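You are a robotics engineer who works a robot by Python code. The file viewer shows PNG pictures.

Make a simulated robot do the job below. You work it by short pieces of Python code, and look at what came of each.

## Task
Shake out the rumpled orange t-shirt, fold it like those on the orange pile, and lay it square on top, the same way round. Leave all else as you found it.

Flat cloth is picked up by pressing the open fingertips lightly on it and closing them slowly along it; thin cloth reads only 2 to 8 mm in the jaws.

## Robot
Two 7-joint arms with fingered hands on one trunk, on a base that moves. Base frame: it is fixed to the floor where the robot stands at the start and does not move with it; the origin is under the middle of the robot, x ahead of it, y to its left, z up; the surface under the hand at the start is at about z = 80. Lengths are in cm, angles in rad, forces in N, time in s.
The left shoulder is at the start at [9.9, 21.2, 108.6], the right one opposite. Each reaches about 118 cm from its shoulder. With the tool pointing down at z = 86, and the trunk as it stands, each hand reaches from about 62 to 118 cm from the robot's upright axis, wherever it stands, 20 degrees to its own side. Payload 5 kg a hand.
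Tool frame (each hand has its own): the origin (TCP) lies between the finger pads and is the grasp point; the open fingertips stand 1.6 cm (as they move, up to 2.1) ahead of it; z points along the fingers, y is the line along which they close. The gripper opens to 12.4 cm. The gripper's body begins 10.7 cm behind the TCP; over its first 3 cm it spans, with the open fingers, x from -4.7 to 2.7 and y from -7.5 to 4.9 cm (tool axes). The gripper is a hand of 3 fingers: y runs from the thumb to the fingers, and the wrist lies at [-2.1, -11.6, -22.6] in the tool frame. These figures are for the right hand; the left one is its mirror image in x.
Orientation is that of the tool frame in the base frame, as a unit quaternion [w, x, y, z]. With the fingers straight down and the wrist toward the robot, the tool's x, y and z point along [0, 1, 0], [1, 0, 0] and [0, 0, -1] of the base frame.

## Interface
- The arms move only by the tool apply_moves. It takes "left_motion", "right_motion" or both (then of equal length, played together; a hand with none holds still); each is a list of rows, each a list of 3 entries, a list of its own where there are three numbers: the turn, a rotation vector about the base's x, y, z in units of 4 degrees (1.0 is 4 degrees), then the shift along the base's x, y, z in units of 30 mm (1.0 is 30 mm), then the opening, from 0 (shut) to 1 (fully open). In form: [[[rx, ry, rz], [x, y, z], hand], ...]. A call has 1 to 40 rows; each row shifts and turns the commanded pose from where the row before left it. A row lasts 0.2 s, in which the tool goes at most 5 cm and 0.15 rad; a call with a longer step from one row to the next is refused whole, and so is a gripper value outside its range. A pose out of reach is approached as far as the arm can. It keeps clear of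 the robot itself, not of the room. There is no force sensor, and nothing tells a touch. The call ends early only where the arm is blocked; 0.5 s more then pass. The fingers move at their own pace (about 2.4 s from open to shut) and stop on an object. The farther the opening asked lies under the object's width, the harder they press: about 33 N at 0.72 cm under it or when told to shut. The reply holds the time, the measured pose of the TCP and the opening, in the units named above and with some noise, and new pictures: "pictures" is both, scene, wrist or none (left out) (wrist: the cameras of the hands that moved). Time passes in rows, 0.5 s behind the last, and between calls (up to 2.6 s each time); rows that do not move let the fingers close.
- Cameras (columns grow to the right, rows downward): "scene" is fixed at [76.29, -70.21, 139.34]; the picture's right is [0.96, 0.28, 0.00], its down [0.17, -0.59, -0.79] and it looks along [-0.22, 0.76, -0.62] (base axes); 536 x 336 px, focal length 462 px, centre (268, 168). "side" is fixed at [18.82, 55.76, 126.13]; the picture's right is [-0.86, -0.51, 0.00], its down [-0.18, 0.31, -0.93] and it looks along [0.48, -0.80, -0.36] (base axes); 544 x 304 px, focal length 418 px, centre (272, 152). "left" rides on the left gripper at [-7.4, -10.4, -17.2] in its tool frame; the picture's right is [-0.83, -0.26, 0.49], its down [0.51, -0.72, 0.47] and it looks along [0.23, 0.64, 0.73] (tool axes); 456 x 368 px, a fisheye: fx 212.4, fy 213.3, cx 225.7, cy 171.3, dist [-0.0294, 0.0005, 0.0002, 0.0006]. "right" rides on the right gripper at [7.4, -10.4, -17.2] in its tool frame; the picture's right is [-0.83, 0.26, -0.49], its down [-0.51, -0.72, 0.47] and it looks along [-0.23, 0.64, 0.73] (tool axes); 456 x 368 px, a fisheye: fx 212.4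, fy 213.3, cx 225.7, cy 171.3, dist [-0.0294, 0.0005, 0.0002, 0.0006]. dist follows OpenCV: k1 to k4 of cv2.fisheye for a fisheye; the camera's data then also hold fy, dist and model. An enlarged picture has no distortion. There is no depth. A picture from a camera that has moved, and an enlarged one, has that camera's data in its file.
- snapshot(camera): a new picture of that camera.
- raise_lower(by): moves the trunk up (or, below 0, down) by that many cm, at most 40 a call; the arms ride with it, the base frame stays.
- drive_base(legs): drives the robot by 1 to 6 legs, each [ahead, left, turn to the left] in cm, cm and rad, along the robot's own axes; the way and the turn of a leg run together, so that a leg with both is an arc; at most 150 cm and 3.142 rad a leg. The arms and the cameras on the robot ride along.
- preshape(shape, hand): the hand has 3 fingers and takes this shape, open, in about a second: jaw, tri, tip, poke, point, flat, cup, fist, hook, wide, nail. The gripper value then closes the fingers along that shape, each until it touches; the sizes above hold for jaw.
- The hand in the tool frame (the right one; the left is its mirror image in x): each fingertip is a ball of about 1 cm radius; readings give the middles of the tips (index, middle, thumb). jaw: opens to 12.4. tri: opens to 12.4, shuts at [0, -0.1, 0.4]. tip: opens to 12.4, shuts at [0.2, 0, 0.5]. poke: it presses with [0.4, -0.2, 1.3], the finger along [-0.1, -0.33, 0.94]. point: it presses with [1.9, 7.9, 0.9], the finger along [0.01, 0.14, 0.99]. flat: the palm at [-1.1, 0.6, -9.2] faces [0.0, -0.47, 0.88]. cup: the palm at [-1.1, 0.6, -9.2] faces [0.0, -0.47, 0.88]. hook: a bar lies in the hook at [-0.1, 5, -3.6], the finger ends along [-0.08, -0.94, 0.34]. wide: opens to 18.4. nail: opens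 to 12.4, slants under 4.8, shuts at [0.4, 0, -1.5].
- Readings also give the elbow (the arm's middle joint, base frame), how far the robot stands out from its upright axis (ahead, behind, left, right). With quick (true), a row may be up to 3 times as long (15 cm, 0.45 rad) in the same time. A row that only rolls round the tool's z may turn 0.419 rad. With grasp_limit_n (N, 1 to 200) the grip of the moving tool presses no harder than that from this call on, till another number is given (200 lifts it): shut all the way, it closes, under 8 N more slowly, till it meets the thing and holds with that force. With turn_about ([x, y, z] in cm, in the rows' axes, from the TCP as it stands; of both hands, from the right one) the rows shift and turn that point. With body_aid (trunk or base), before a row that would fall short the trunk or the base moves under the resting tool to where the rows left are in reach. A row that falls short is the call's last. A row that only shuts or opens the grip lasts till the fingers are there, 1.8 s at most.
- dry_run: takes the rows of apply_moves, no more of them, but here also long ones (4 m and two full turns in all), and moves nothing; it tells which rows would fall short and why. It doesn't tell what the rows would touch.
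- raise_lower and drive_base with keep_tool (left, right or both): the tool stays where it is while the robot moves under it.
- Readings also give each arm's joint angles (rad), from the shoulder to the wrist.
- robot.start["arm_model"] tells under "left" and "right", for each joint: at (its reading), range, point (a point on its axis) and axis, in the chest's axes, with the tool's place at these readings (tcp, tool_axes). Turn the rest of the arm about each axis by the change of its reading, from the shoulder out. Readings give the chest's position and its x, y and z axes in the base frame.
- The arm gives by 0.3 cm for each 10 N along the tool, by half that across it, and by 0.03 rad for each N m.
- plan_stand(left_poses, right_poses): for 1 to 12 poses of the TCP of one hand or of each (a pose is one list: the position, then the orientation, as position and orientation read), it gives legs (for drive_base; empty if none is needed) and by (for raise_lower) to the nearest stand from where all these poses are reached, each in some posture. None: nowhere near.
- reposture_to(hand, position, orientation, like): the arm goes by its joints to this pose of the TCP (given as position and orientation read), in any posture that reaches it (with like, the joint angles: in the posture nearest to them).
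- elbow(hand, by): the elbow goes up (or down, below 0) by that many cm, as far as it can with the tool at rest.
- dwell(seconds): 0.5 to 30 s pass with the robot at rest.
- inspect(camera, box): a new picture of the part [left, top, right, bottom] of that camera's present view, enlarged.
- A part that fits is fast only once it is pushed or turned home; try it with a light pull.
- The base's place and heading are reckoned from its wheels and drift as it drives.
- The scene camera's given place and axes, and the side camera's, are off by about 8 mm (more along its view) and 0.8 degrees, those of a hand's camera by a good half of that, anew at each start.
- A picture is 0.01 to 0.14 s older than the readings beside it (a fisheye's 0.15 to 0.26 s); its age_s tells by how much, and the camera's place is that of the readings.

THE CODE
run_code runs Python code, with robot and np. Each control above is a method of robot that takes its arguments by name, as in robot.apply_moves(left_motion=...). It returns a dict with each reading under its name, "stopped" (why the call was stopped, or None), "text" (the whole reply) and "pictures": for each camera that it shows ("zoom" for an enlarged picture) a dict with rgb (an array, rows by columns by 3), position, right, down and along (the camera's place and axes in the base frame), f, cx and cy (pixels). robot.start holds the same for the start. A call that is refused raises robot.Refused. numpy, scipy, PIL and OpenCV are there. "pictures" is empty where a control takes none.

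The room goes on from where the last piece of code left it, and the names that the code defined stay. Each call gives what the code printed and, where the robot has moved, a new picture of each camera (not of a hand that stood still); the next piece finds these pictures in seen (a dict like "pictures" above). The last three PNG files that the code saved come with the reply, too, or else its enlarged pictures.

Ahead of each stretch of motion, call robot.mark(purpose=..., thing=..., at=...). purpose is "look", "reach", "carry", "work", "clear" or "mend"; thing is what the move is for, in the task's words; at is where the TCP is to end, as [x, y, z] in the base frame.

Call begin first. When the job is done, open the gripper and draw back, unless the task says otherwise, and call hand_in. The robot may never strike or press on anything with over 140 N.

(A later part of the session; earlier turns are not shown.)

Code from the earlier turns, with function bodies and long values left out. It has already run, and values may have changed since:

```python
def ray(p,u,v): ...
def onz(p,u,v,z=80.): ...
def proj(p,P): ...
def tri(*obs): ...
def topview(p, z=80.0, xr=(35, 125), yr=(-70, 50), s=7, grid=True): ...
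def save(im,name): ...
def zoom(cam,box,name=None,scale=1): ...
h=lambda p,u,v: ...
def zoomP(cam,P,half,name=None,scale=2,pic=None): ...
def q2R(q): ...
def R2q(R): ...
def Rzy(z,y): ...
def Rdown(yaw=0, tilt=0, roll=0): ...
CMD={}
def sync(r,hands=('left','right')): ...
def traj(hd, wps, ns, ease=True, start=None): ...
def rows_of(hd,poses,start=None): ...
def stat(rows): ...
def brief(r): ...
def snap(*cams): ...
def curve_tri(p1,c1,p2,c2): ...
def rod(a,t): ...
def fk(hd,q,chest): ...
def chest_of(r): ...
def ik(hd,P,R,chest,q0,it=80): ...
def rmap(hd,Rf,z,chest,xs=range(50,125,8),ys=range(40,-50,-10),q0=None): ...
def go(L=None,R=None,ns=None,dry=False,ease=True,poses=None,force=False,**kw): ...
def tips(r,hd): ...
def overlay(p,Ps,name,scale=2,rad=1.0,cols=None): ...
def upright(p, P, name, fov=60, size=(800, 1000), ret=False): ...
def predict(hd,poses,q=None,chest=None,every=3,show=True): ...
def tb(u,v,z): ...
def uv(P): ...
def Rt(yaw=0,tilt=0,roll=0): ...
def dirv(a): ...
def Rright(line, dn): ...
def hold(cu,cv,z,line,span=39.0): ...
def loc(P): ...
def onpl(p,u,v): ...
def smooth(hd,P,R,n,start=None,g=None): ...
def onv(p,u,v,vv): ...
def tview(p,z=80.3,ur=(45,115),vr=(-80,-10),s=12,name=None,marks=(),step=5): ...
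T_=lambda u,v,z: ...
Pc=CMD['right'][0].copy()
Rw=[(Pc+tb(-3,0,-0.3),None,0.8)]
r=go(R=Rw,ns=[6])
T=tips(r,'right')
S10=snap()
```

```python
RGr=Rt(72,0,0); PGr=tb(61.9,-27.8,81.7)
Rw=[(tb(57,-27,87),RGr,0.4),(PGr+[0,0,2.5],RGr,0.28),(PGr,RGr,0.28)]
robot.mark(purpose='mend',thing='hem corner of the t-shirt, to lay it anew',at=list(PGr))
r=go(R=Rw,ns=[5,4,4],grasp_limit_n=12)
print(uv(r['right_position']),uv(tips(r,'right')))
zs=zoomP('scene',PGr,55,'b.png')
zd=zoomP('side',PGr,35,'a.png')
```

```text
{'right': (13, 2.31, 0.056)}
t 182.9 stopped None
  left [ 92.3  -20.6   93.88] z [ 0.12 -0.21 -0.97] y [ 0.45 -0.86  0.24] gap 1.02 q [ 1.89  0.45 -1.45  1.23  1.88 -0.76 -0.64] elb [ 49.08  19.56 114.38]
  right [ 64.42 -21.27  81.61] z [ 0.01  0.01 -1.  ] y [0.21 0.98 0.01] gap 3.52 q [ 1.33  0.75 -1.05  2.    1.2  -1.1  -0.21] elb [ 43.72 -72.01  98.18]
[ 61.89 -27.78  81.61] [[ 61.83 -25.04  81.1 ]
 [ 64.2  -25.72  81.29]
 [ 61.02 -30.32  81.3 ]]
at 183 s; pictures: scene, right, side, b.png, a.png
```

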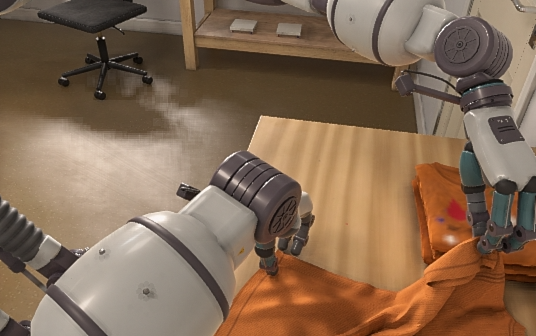

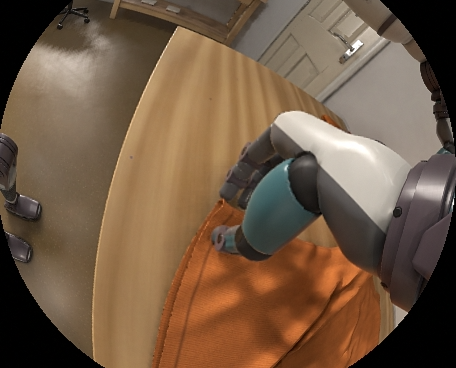

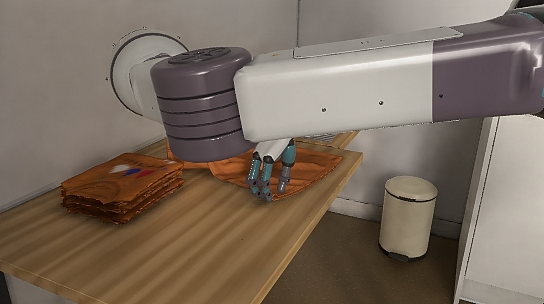

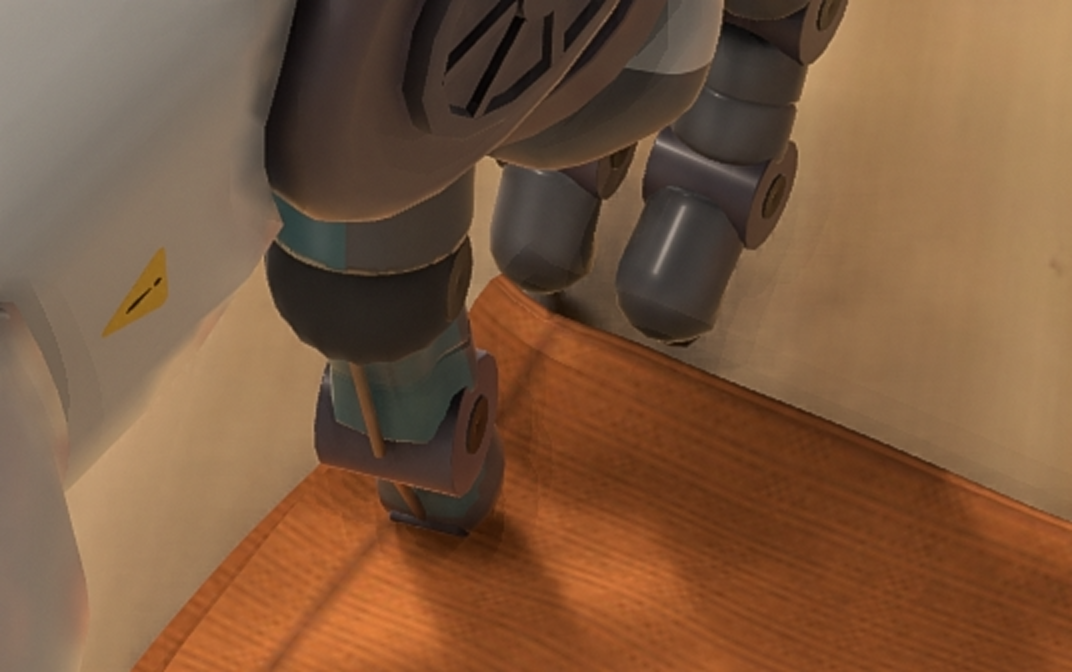

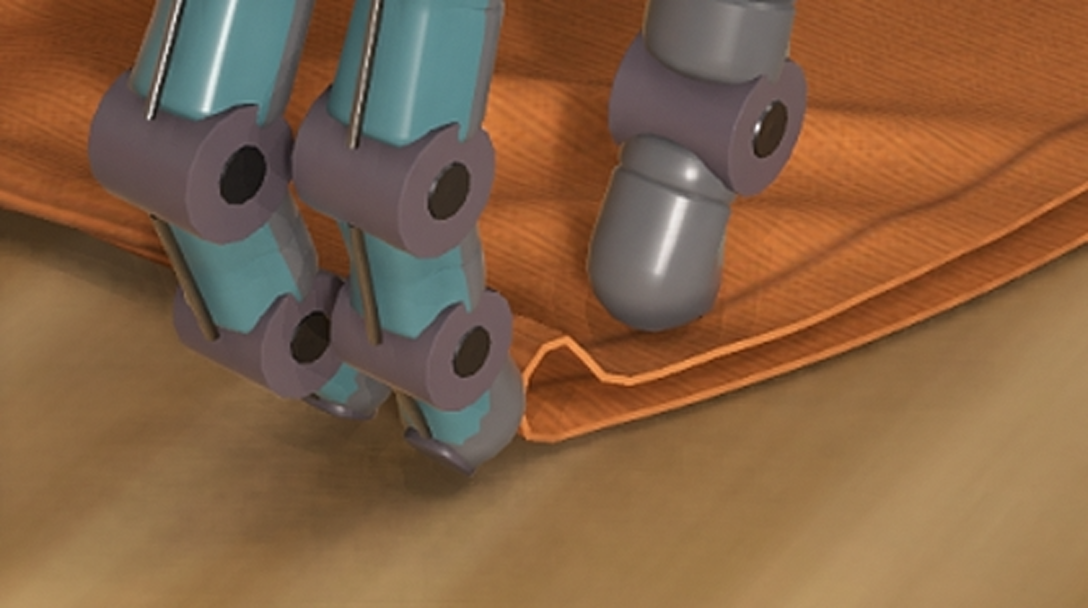

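```python
P2=PGr+[0,0,-0.35]
r=go(R=[(P2,RGr,0.28),(P2,RGr,0.0),(None,None,0.0)],ns=[1,7,2])
print(uv(r['right_position']),uv(tips(r,'right')))
r=go(R=[(tb(57,-29,88),Rt(78,0,-8),0)],ns=[5])
zs=zoomP('scene',CMD['right'][0],55,'b.png')
zd=zoomP('side',CMD['right'][0],35,'a.png')
```

```text
{'right': (10, 0.35, 0.0)}
t 185.8 stopped None
  left [ 92.27 -20.61  93.9 ] z [ 0.12 -0.21 -0.97] y [ 0.45 -0.86  0.24] gap 1.02 q [ 1.89  0.45 -1.45  1.23  1.88 -0.76 -0.64] elb [ 49.08  19.56 114.38]
  right [ 64.54 -21.1   81.37] z [ 0.01  0.   -1.  ] y [0.22 0.98 0.  ] gap 1.49 q [ 1.33  0.75 -1.05  1.99  1.2  -1.1  -0.21] elb [ 43.82 -71.52  98.41]
[ 62.03 -27.62  81.37] [[ 61.65 -26.27  81.03]
 [ 63.89 -26.76  81.07]
 [ 61.67 -28.48  81.32]]
{'right': (5, 2.47, 0.035)}
t 187.3 stopped None
  left [ 92.3  -20.6   93.87] z [ 0.11 -0.21 -0.97] y [ 0.46 -0.86  0.24] gap 1.02 q [ 1.89  0.45 -1.45  1.23  1.88 -0.76 -0.64] elb [ 49.08  19.56 114.38]
  right [ 59.66 -22.77  87.77] z [ 0.14 -0.01 -0.99] y [0.11 0.99 0.01] gap 0.96 q [ 1.37  0.83 -1.04  2.21  1.16 -1.15 -0.19] elb [ 42.97 -75.18 101.15]
at 188 s; pictures: scene, right, side, b.png, a.png
```

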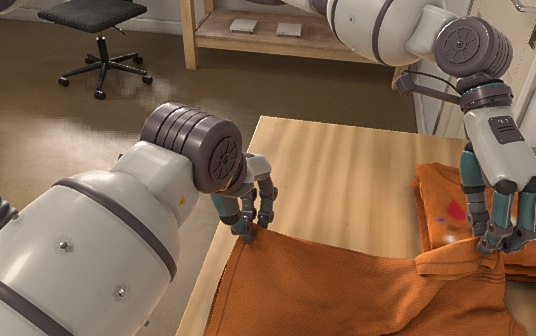

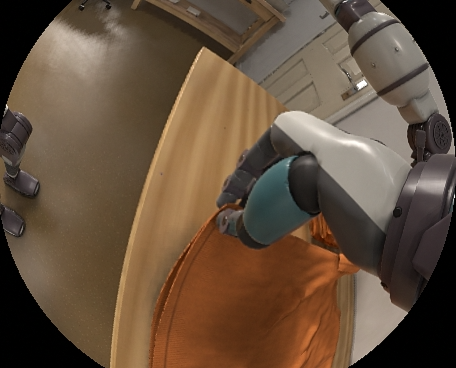

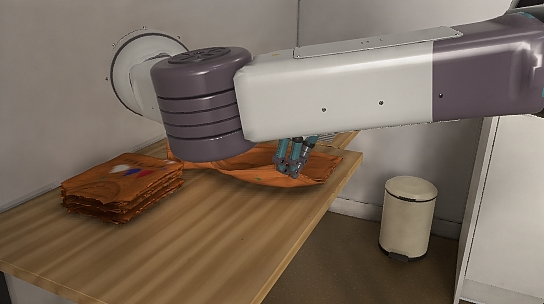

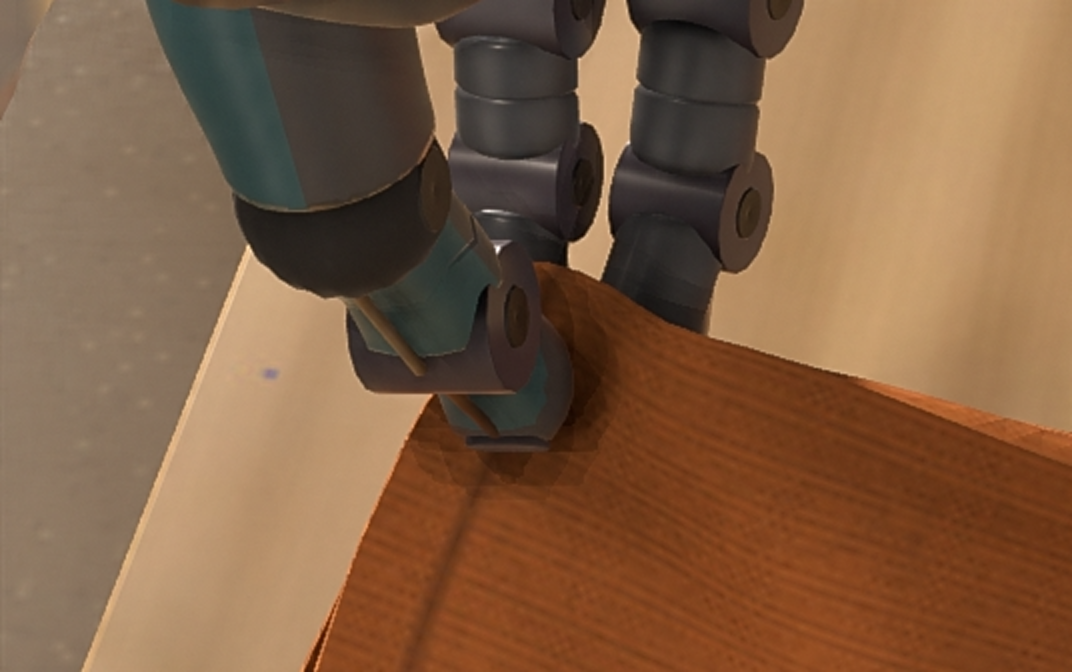

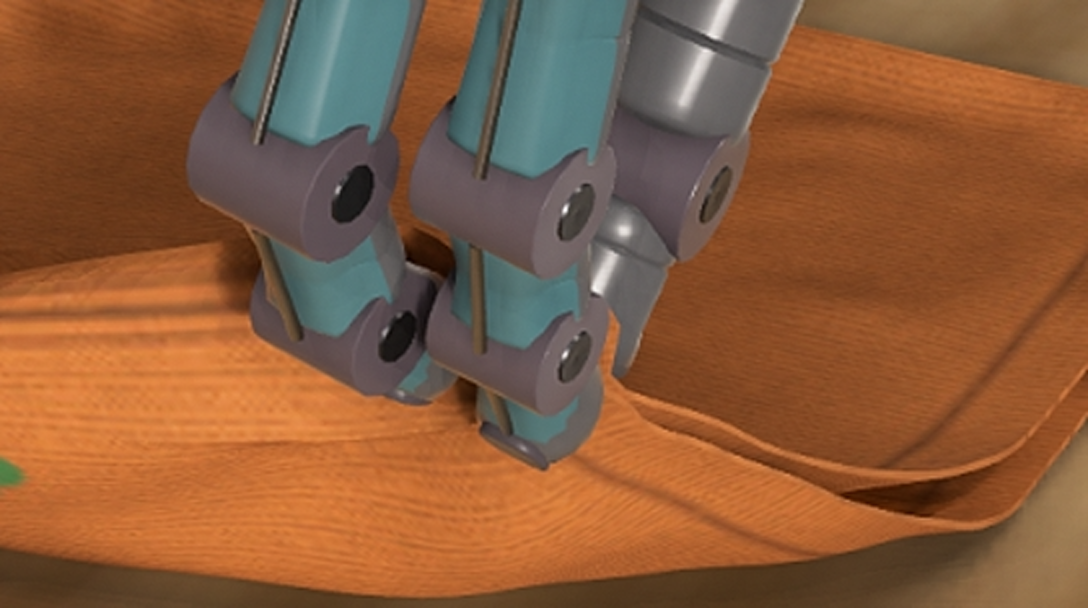

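```python
uR,uL=55.6,93.4
Lw=[(tb(92.5,-34,99),Rt(-65,18,3),0),(tb(uL,-50,116),Rt(-60,28,6),0),(tb(uL,-67,132),Rt(-55,38,8),0)]
Rw=[(tb(55.6,-34,96),Rright(0,76),0),(tb(uR,-50,113),Rright(0,72),0),(tb(uR,-67,129),Rright(0,68),0)]
if go(L=Lw,R=Rw,ns=[4,8,11],dry=True):
    robot.mark(purpose='mend',thing='orange t-shirt, lifted to lay it flat again',at=list(Lw[-1][0]))
    r=go(L=Lw,R=Rw,ns=[4,8,11])
```

```text
{'left': (23, 3.28, 0.025), 'right': (23, 3.12, 0.059)}
every row is in reach
{'left': (23, 3.28, 0.025), 'right': (23, 3.12, 0.059)}
t 192.9 stopped None
  left [ 99.54 -56.92 132.01] z [ 0.49 -0.39 -0.78] y [ 0.45 -0.65  0.61] gap 0.99 q [ 2.3  -0.17 -1.46  0.76  1.62 -0.47 -0.09] elb [ 53.66  -9.07 132.82]
  right [ 62.3  -60.76 128.77] z [ 0.38  0.04 -0.92] y [-0.1   0.99  0.  ] gap 0.96 q [ 1.76  1.39 -0.54  1.88  2.13 -1.61 -1.02] elb [ 28.12 -89.92 121.6 ]
at 193 s; pictures: scene, right, left, side
```

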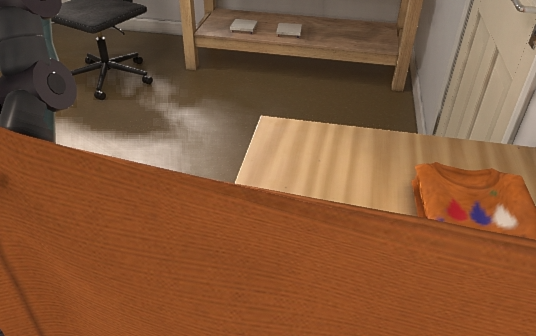

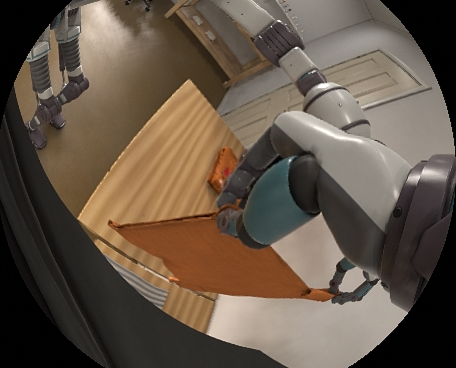

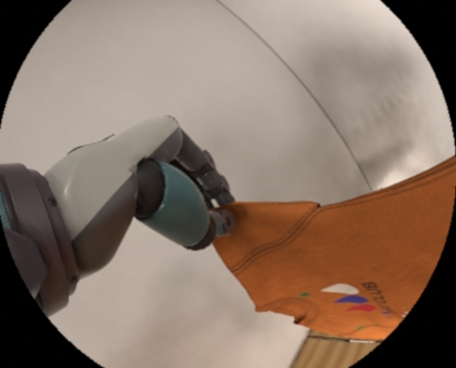

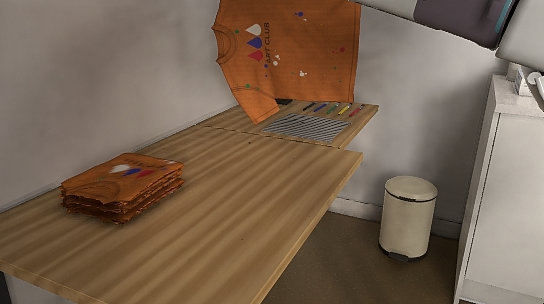

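```python
zd=zoom('side',[200,0,375,135],'a.png',2)
zl=zoom('left',[195,170,400,350],'b.png',2)
zr=zoom('right',[95,190,345,320],'c.png',2)
```

```text
at 194 s; pictures: a.png, b.png, c.png
```

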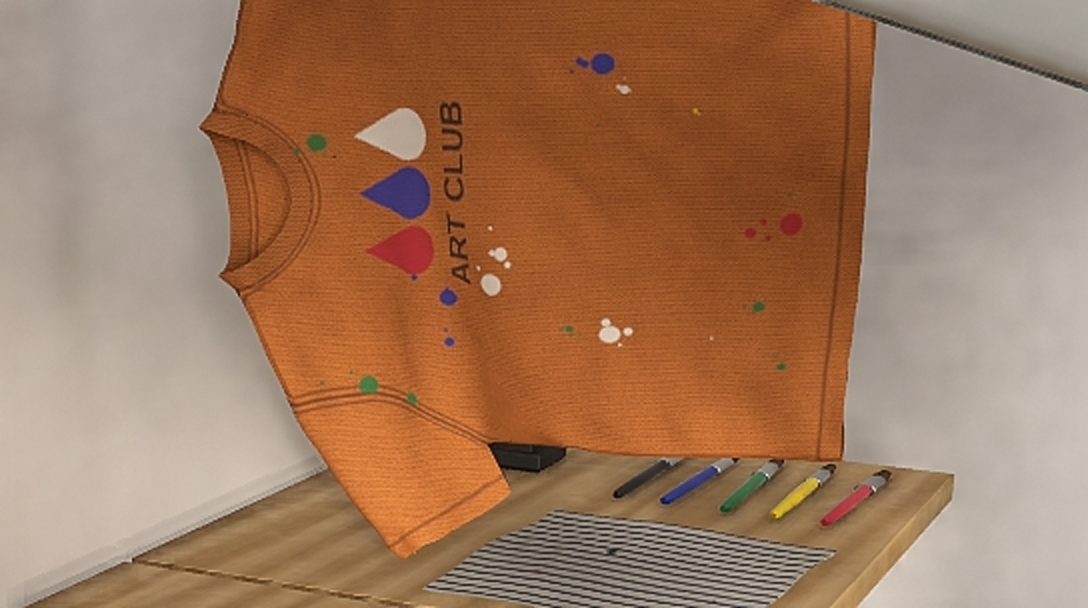

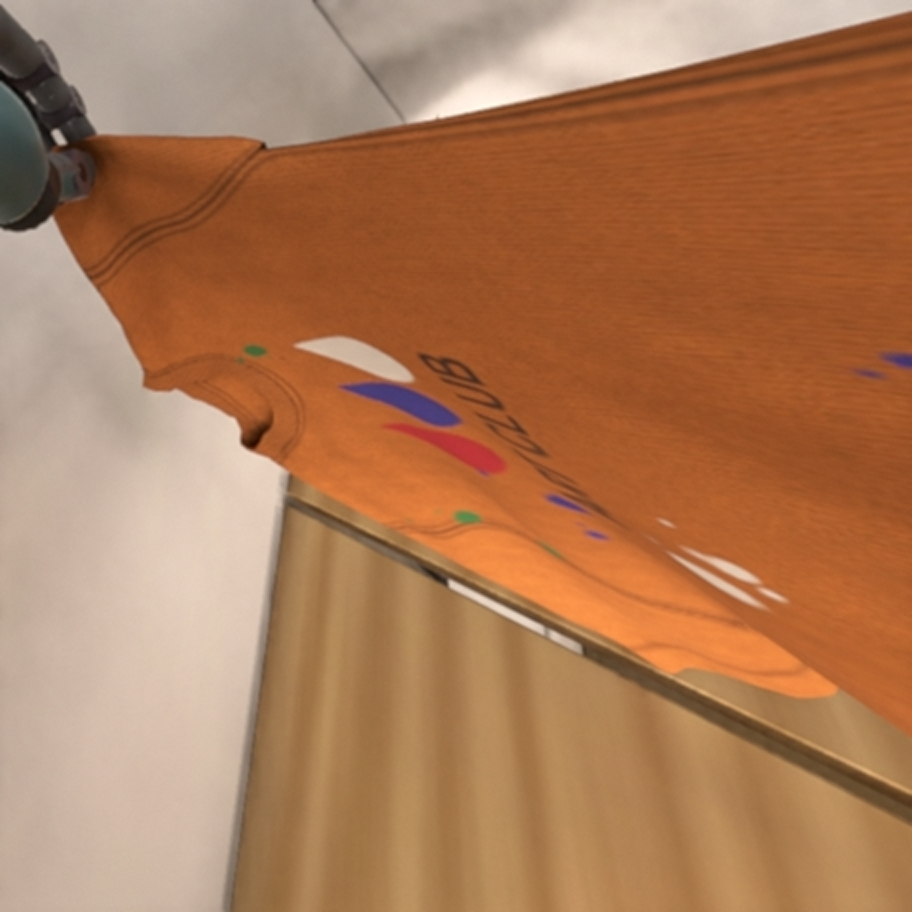

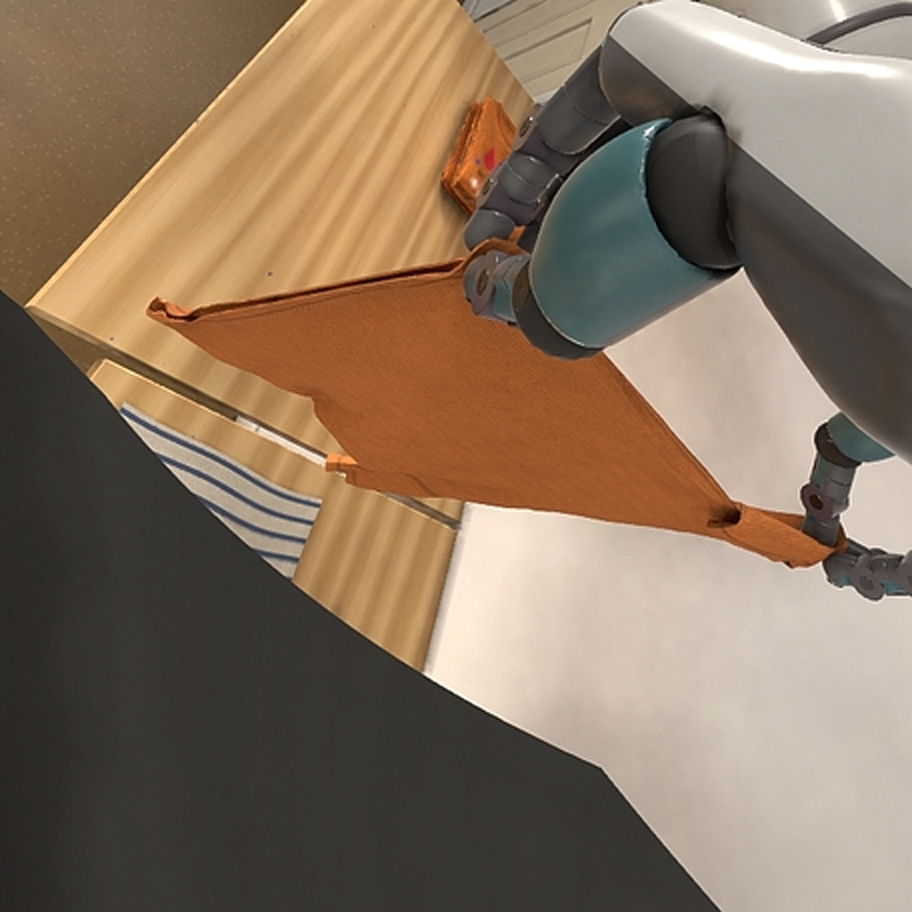

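```python
for k,(u,v) in {'tip':(404,557),'cuffin':(511,492),'armpit':(488,443),'N':(840,460),'colU':(199,128),'colL':(218,274),'shL':(293,405),'hemup':(875,25),'blue tip':(360,194),'bluespot':(602,63),'redspot':(791,223)}.items(): print(k,onv(*h(zd,u,v),-67))
print(uv(tri(h(zd,404,557),h(zr,350,483))[0]),uv(tri(h(zd,840,460),h(zr,150,310))[0]))
print('F armpit',uv(tri(h(zl,264,146),h(zr,738,508))[0]))
```

```text
tip [ 86.68 -67.    84.46]
cuffin [ 77.92 -67.    90.5 ]
armpit [ 79.75 -67.    93.92]
N [ 54.08 -67.    95.42]
colU [102.99 -67.   114.95]
colL [101.96 -67.   104.51]
shL [ 95.88 -67.    95.18]
hemup [ 53.84 -67.   122.63]
blue tip [ 89.78 -67.   110.89]
bluespot [ 71.64 -67.   120.08]
redspot [ 58.36 -67.   110.56]
[ 88.24 -69.67  83.65] [ 54.34 -66.8   95.54]
F armpit [ 83.65 -67.67 129.15]
at 194 s; pictures: none, as the robot has not moved
```

```python
uR,uL=55.8,93.6
Lw=[(tb(uL,-70.0,129.3),Rt(-55,36,8),0),(tb(uL,-48,108.6),Rt(-65,24,6),0),(tb(uL-0.2,-27.6,88.2),Rt(-78,12,4),0)]
Rw=[(tb(uR,-70.0,124.0),Rright(0,68),0),(tb(uR,-48,103.3),Rright(0,72),0),(tb(uR+0.2,-27.0,82.9),Rright(0,76),0)]
if go(L=Lw,R=Rw,ns=[8,11,12],dry=True):
    robot.mark(purpose='mend',thing='orange t-shirt, laid flat and face down again',at=list(Lw[-1][0]))
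    r=go(L=Lw,R=Rw,ns=[8,11,12])
    S11=snap(); tview(S11['left'],name='a.png',z=80.3); tview(S11['right'],name='b.png',z=80.3)
```

```text
{'left': (31, 3.53, 0.025), 'right': (31, 3.45, 0.006)}
every row is in reach
{'left': (31, 3.53, 0.025), 'right': (31, 3.45, 0.006)}
t 200.7 stopped None
  left [ 95.67 -17.71  88.14] z [ 0.13 -0.18 -0.97] y [ 0.28 -0.94  0.21] gap 0.98 q [ 1.81  0.35 -1.35  0.96  1.96 -0.93 -1.06] elb [ 50.62  15.11 110.63]
  right [ 58.41 -20.96  82.82] z [ 0.24  0.03 -0.97] y [-0.1  1.   0. ] gap 0.91 q [ 1.31  0.81 -1.1   2.19  1.12 -1.07 -0.44] elb [ 42.05 -74.49  98.74]
at 201 s; pictures: scene, right, left, side, a.png, b.png
```

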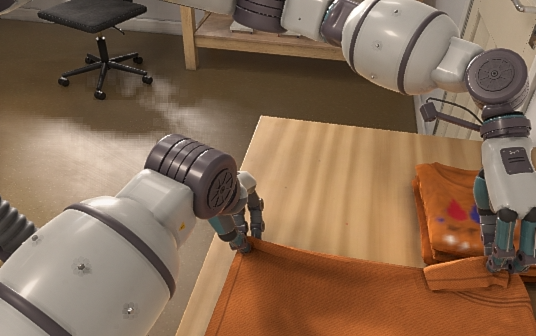

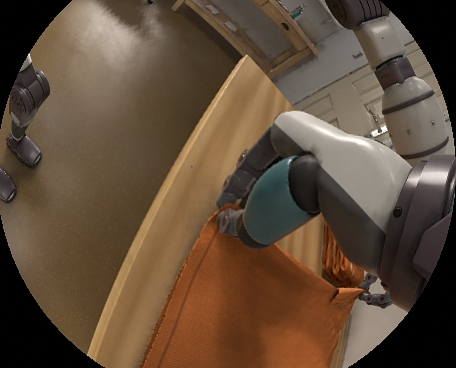

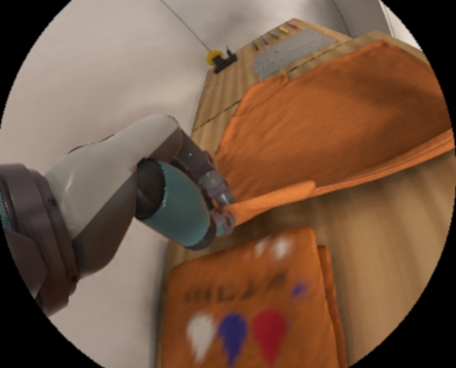

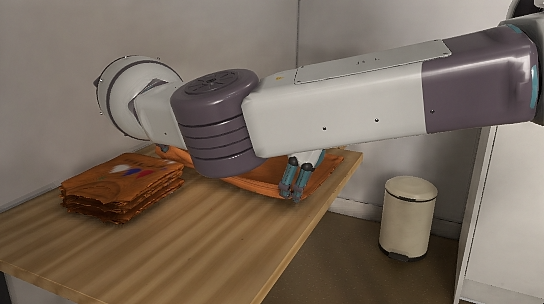

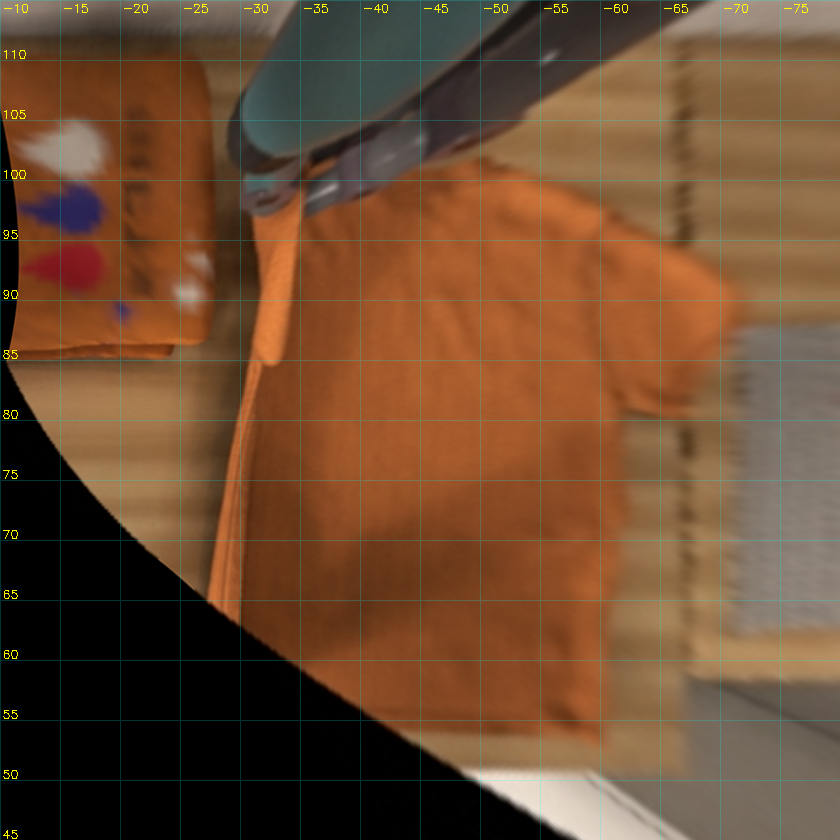

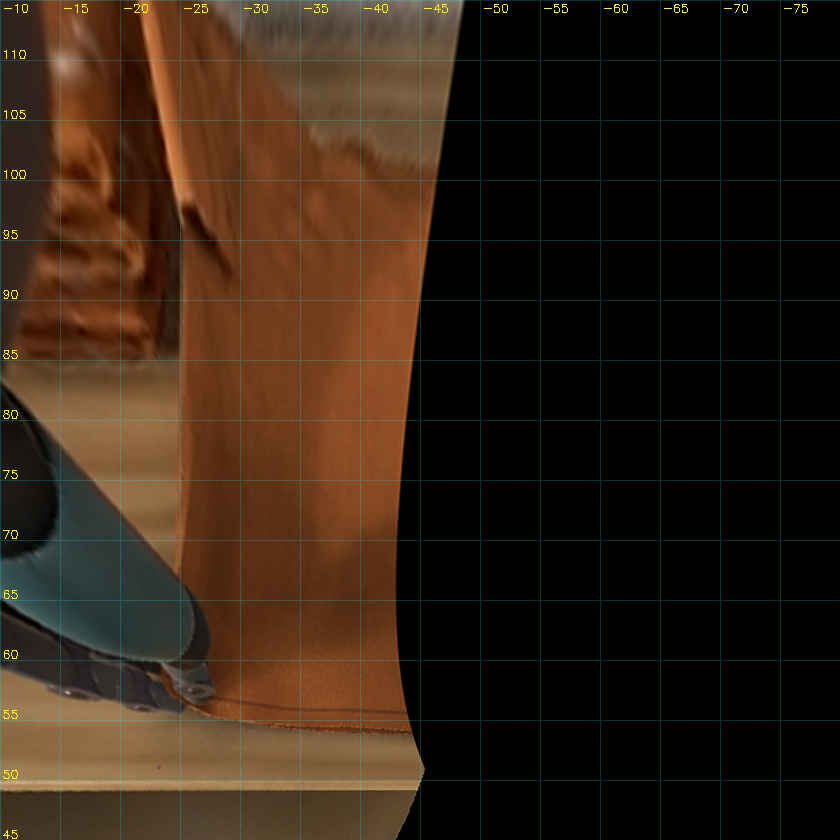

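```python
uL2,uR2=93.6,55.8
Lw=[(tb(uL2,-30.8,88.8),Rt(-80,12,6),0),(tb(uL2,-36,88.4),Rt(-83,14,8),0),(tb(uL2,-40.5,85.8),Rt(-85,17,10),0),(tb(uL2,-42.3,83.2),Rt(-85,20,11),0)]
Rw=[(tb(uR2,-29.3,84.7),Rright(0,76),0),(tb(uR2,-33.3,85.3),Rright(0,76),0),(tb(uR2,-37,84.0),Rright(0,76),0),(tb(uR2,-38.7,82.6),Rright(0,76),0)]
if go(L=Lw,R=Rw,ns=[3,4,4,3],dry=True):
    robot.mark(purpose='work',thing='fold the left side of the t-shirt over its back',at=list(Lw[-1][0]))
    r=go(L=Lw,R=Rw,ns=[3,4,4,3])
    S12=snap(); tview(S12['left'],name='a.png',z=80.6)
    zs=zoom('scene',[200,236,536,336],'b.png',2)
    zd=zoom('side',[150,120,350,210],'c.png',2)
```

```text
{'left': (14, 1.39, 0.019), 'right': (14, 1.23, 0.0)}
every row is in reach
{'left': (14, 1.39, 0.019), 'right': (14, 1.23, 0.0)}
t 204.2 stopped None
  left [ 97.34 -32.4   83.06] z [ 0.25 -0.3  -0.92] y [ 0.11 -0.93  0.34] gap 0.98 q [ 1.7   0.1  -1.23  0.74  1.99 -0.86 -1.38] elb [ 52.17   3.33 105.65]
  right [ 59.47 -32.69  82.56] z [ 0.24  0.03 -0.97] y [-0.1  1.   0. ] gap 0.91 q [ 1.25  1.06 -1.04  2.2   1.33 -0.95 -0.68] elb [ 35.41 -83.09 104.12]
at 204 s; pictures: scene, right, left, side, a.png, b.png, c.png
```

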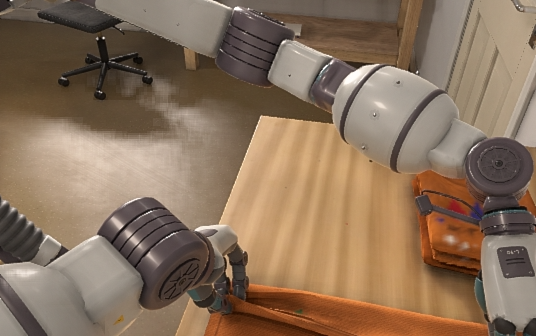

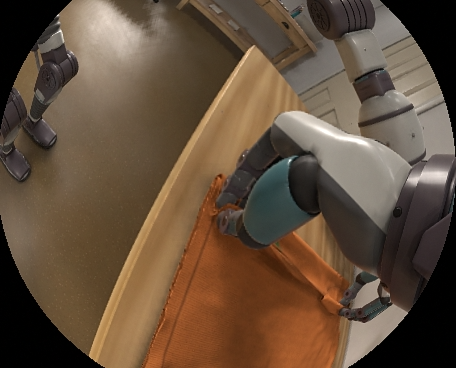

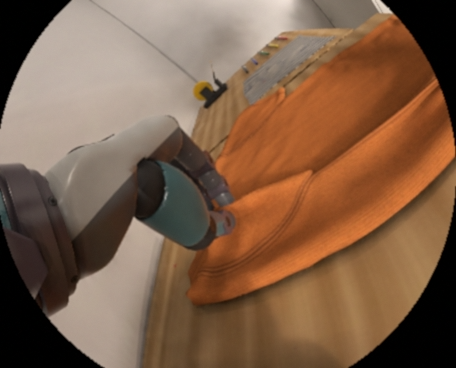

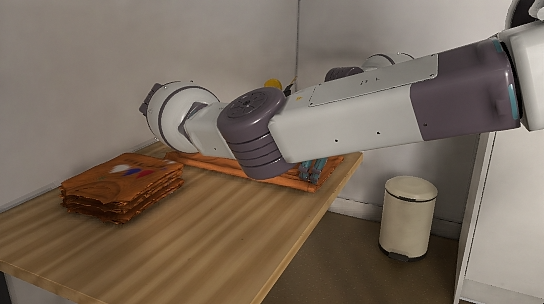

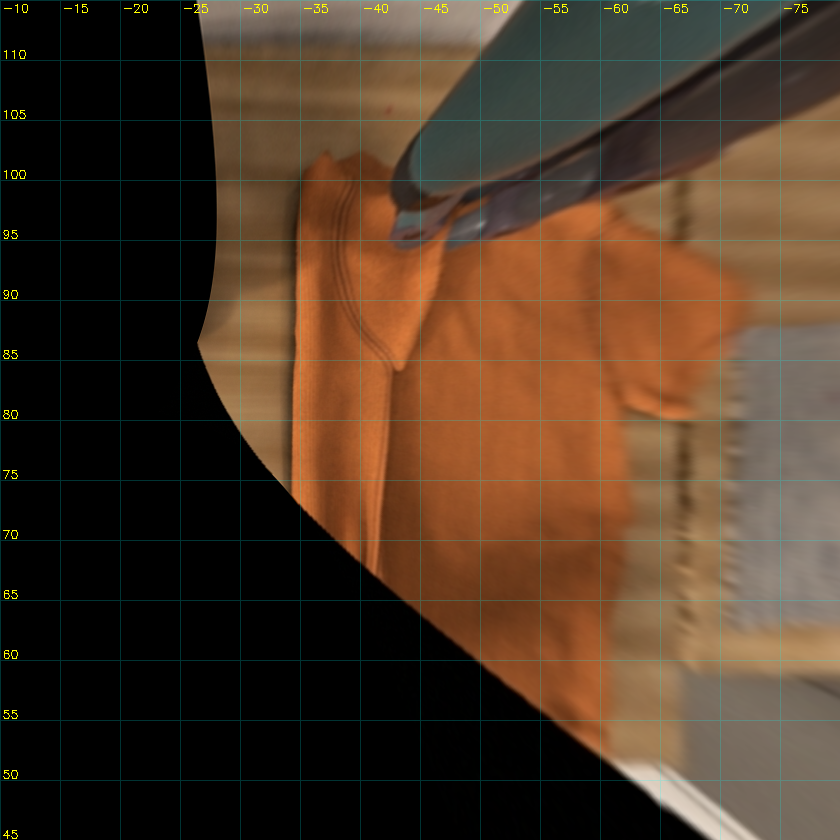

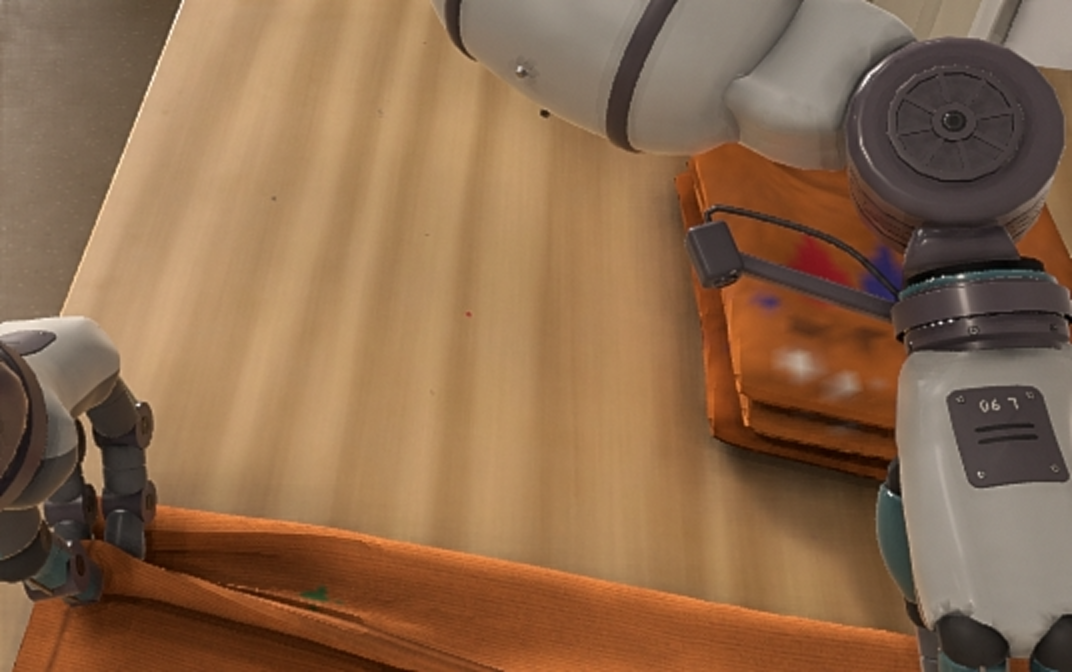

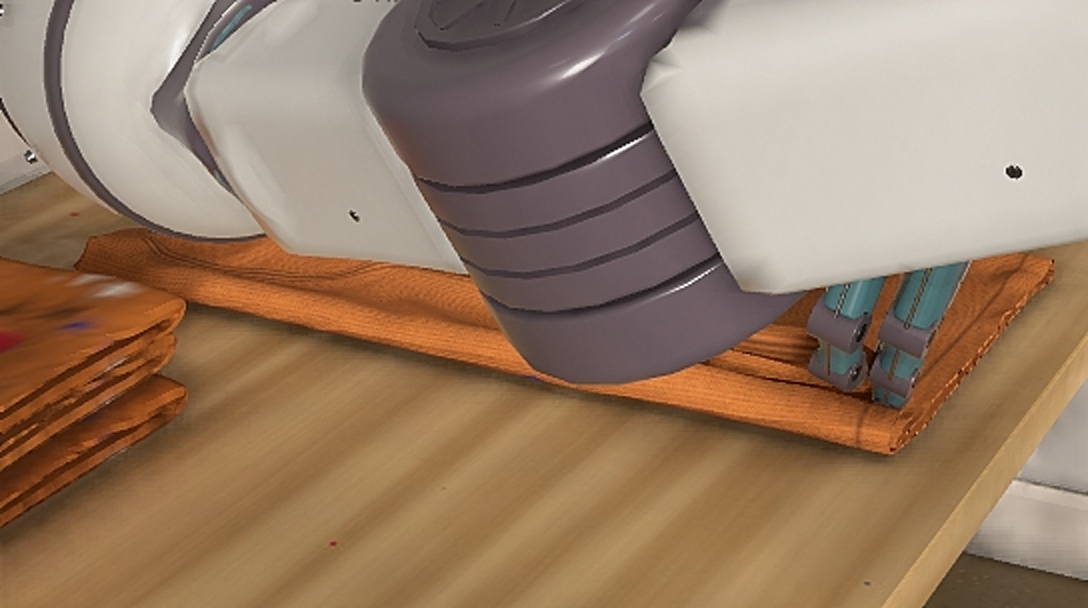

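```python
PLc=tb(uL2,-42.6,82.9); PRc=tb(uR2,-39.5,82.4)
Lw=[(PLc,None,0.0),(PLc+tb(0,-1.0,0.2),None,0.28),(PLc+tb(0,-1.2,0.6),None,0.28),(PLc+tb(0,-1.5,4.5),None,0.28)]
Rw=[(PRc,None,0.0),(PRc+tb(0,-1.0,0.2),None,0.28),(PRc+tb(0,-1.2,0.6),None,0.28),(PRc+tb(0,-1.5,4.5),None,0.28)]
robot.mark(purpose='clear',thing='left flap of the t-shirt',at=list(Lw[-1][0]))
r=go(L=Lw,R=Rw,ns=[2,4,2,4])
zl=zoomP('left',CMD['left'][0]+[-2,0,-4],80,'a.png')
zr=zoomP('right',CMD['right'][0]+[2,0,-4],70,'b.png')
```

```text
{'left': (12, 1.32, 0.0), 'right': (12, 1.32, 0.0)}
t 207.1 stopped None
  left [ 97.49 -34.08  87.31] z [ 0.25 -0.31 -0.92] y [ 0.11 -0.93  0.34] gap 3.29 q [ 1.75  0.1  -1.26  0.78  1.98 -0.85 -1.3 ] elb [ 52.82   3.6  107.92]
  right [ 59.68 -34.9   86.87] z [ 0.24  0.03 -0.97] y [-0.1  1.   0. ] gap 3.13 q [ 1.29  1.12 -0.98  2.23  1.43 -0.99 -0.7 ] elb [ 34.31 -84.74 107.07]
at 207 s; pictures: scene, right, left, side, a.png, b.png
```

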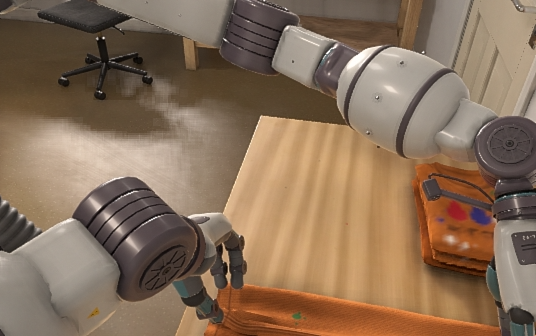

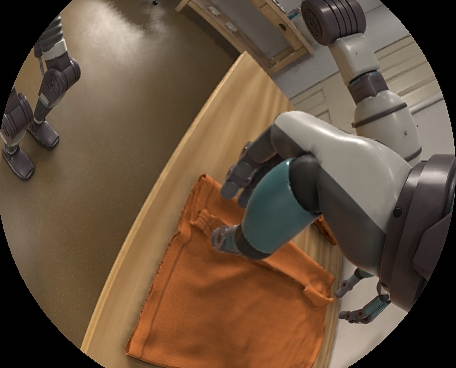

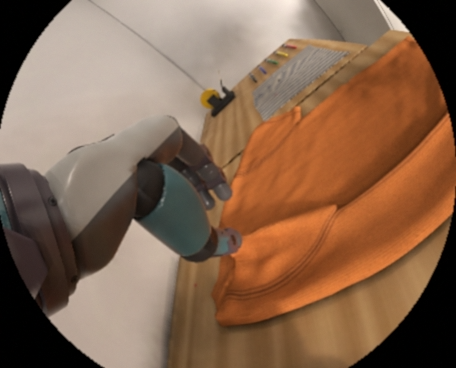

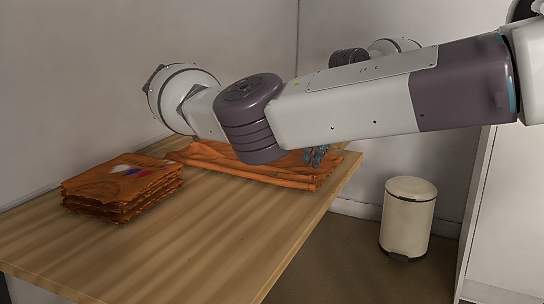

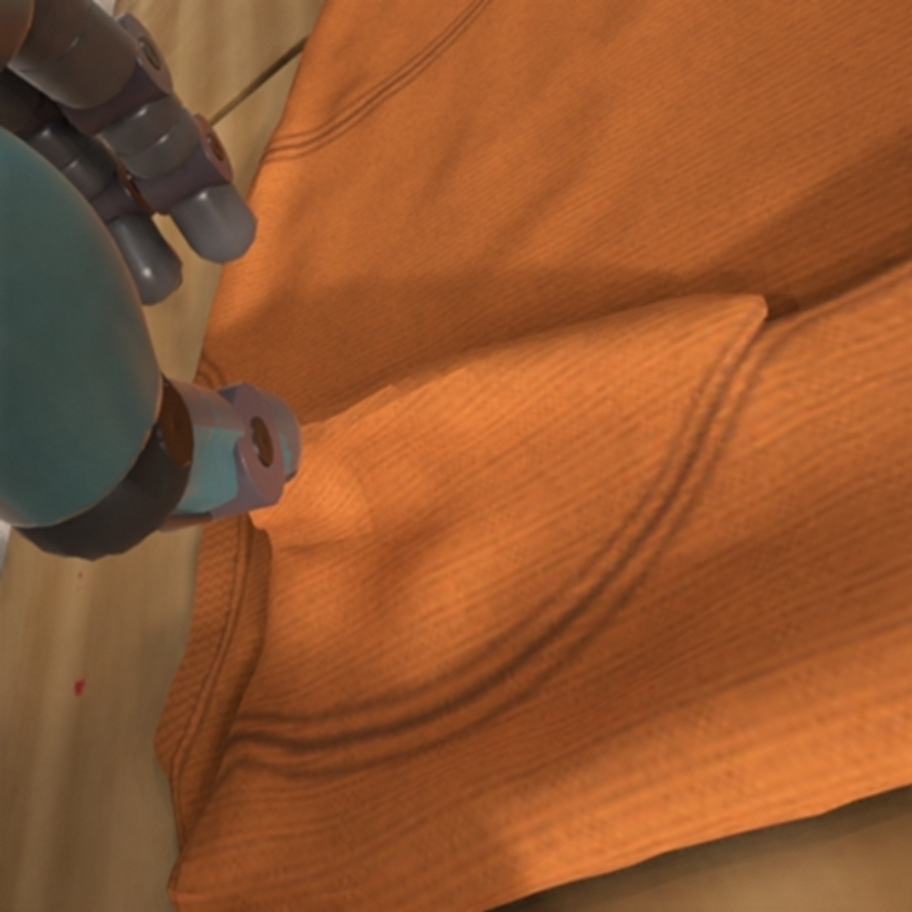

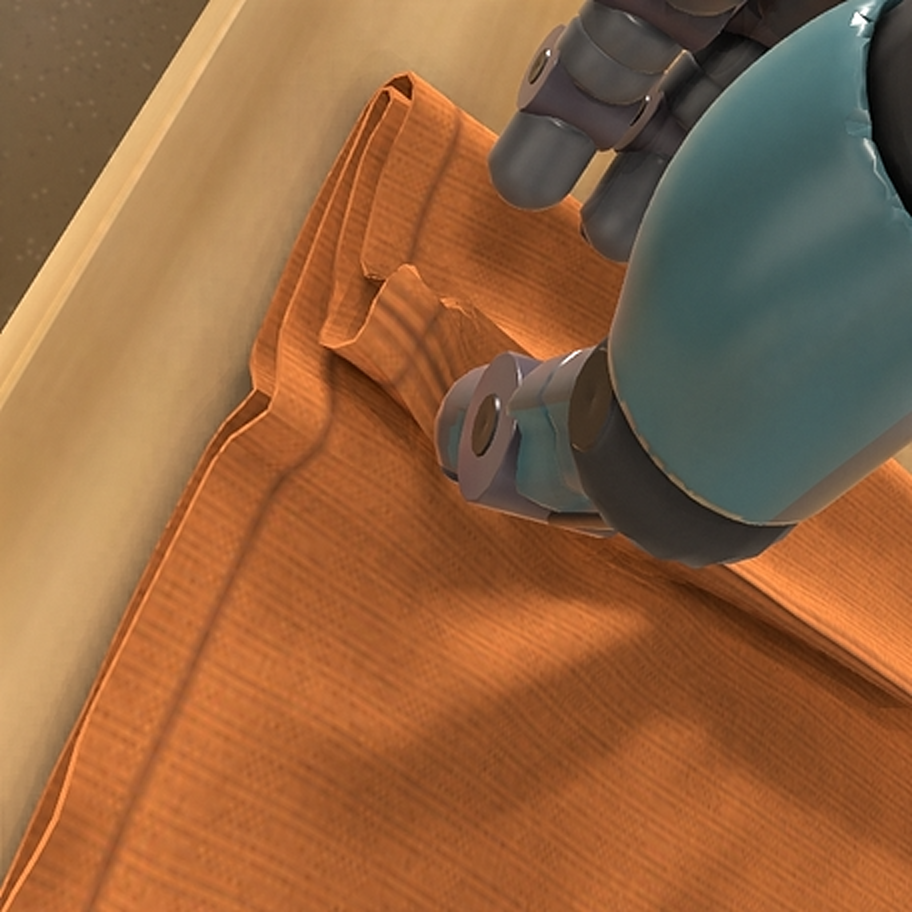

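```python
RLg=Rt(-70,0,12); RRg=Rt(90,0,0)
PLg=tb(92,-63.8,81.5); PRg=tb(55.5,-58.3,81.4)
Lw=[(tb(92,-52,91),Rt(-78,8,12),0.3),(PLg+[0,0,6],RLg,0.28)]
Rw=[(tb(55.8,-50,90.5),Rt(90,0,-7),0.3),(PRg+[0,0,6],RRg,0.28)]
ok=go(L=Lw+[(PLg,RLg,0.28)],R=Rw+[(PRg,RRg,0.28)],ns=[5,6,3],dry=True)
if ok:
    robot.mark(purpose='reach',thing='right sleeve and hem corner of the t-shirt',at=list(PLg))
    r=go(L=Lw,R=Rw,ns=[5,6])
    S13=snap(); tview(S13['left'],name='a.png',z=80.4,ur=(70,110),vr=(-80,-40),s=22); tview(S13['right'],name='b.png',z=80.4,ur=(45,85),vr=(-75,-35),s=22)
```

```text
{'left': (14, 2.68, 0.053), 'right': (14, 2.69, 0.024)}
left hand would fall short: row 10, 11, 13 (row 10: joint 2 at its end (1 is at the shoulder); short by 1.0 cm and 0.017 rad; the last pose is in reach with the trunk moved by -10.0 cm; with body_aid the robot looks for a place from which the rows are in reach)
left fingertips at the last pose, as now bent (base frame): [[98.4, -56.6, 80.8], [100.6, -55.7, 81.3], [96.8, -51.4, 81.1]]
right fingertips at the last pose, as now bent (base frame): [[60.2, -49.6, 80.8], [62.5, -49.4, 80.8], [61.5, -55.0, 80.8]]
at 207 s; pictures: scene, side
```

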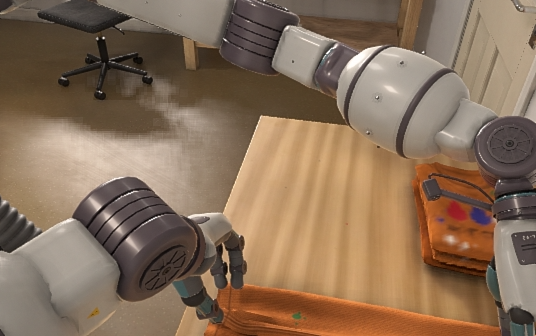

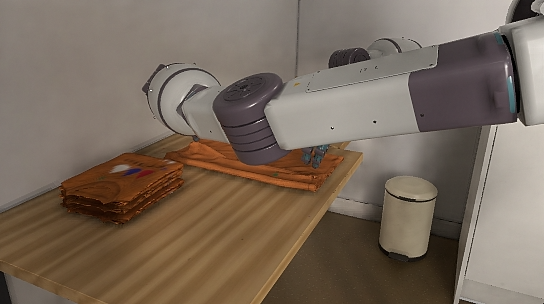

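```python
robot.mark(purpose='reach',thing='right sleeve and hem corner of the t-shirt',at=list(PLg))
r=robot.drive_base(legs=[[3,0,-0.21]]); sync(r); brief(r); print(r['robot x, y, heading'],r['stands out'])
print(uv(r['left_position']),uv(r['right_position']))
RLg=Rt(-82,0,11); RRg=Rt(90,0,0)
go(L=[(PLg+[0,0,4],RLg,0.28),(PLg,RLg,0.28)],R=[(PRg+[0,0,4],RRg,0.28),(PRg,RRg,0.28)],ns=[5,3],dry=True)
S13=snap(); tview(S13['left'],name='a.png',z=80.4,ur=(70,110),vr=(-80,-40),s=22); tview(S13['right'],name='b.png',z=80.4,ur=(45,85),vr=(-75,-35),s=22)
```

```text
t 208.6 stopped None
  left [ 96.23 -54.25  87.48] z [ 0.18 -0.35 -0.92] y [-0.09 -0.94  0.34] gap 3.29 q [ 1.75  0.1  -1.26  0.78  1.99 -0.85 -1.3 ] elb [ 61.    -8.35 107.74]
  right [ 59.22 -47.01  86.74] z [ 0.24 -0.03 -0.97] y [0.12 0.99 0.  ] gap 3.14 q [ 1.29  1.12 -0.98  2.23  1.43 -0.99 -0.7 ] elb [ 23.98 -89.81 107.  ]
[5.37, -24.88, -0.105] [97.0, 26.5, 31.7, 72.0]
[ 90.14 -63.85  87.48] [ 54.07 -52.85  86.74]
{'left': (8, 1.78, 0.096), 'right': (8, 1.82, 0.066)}
every row is in reach
at 209 s; pictures: scene, right, left, side, a.png, b.png
```

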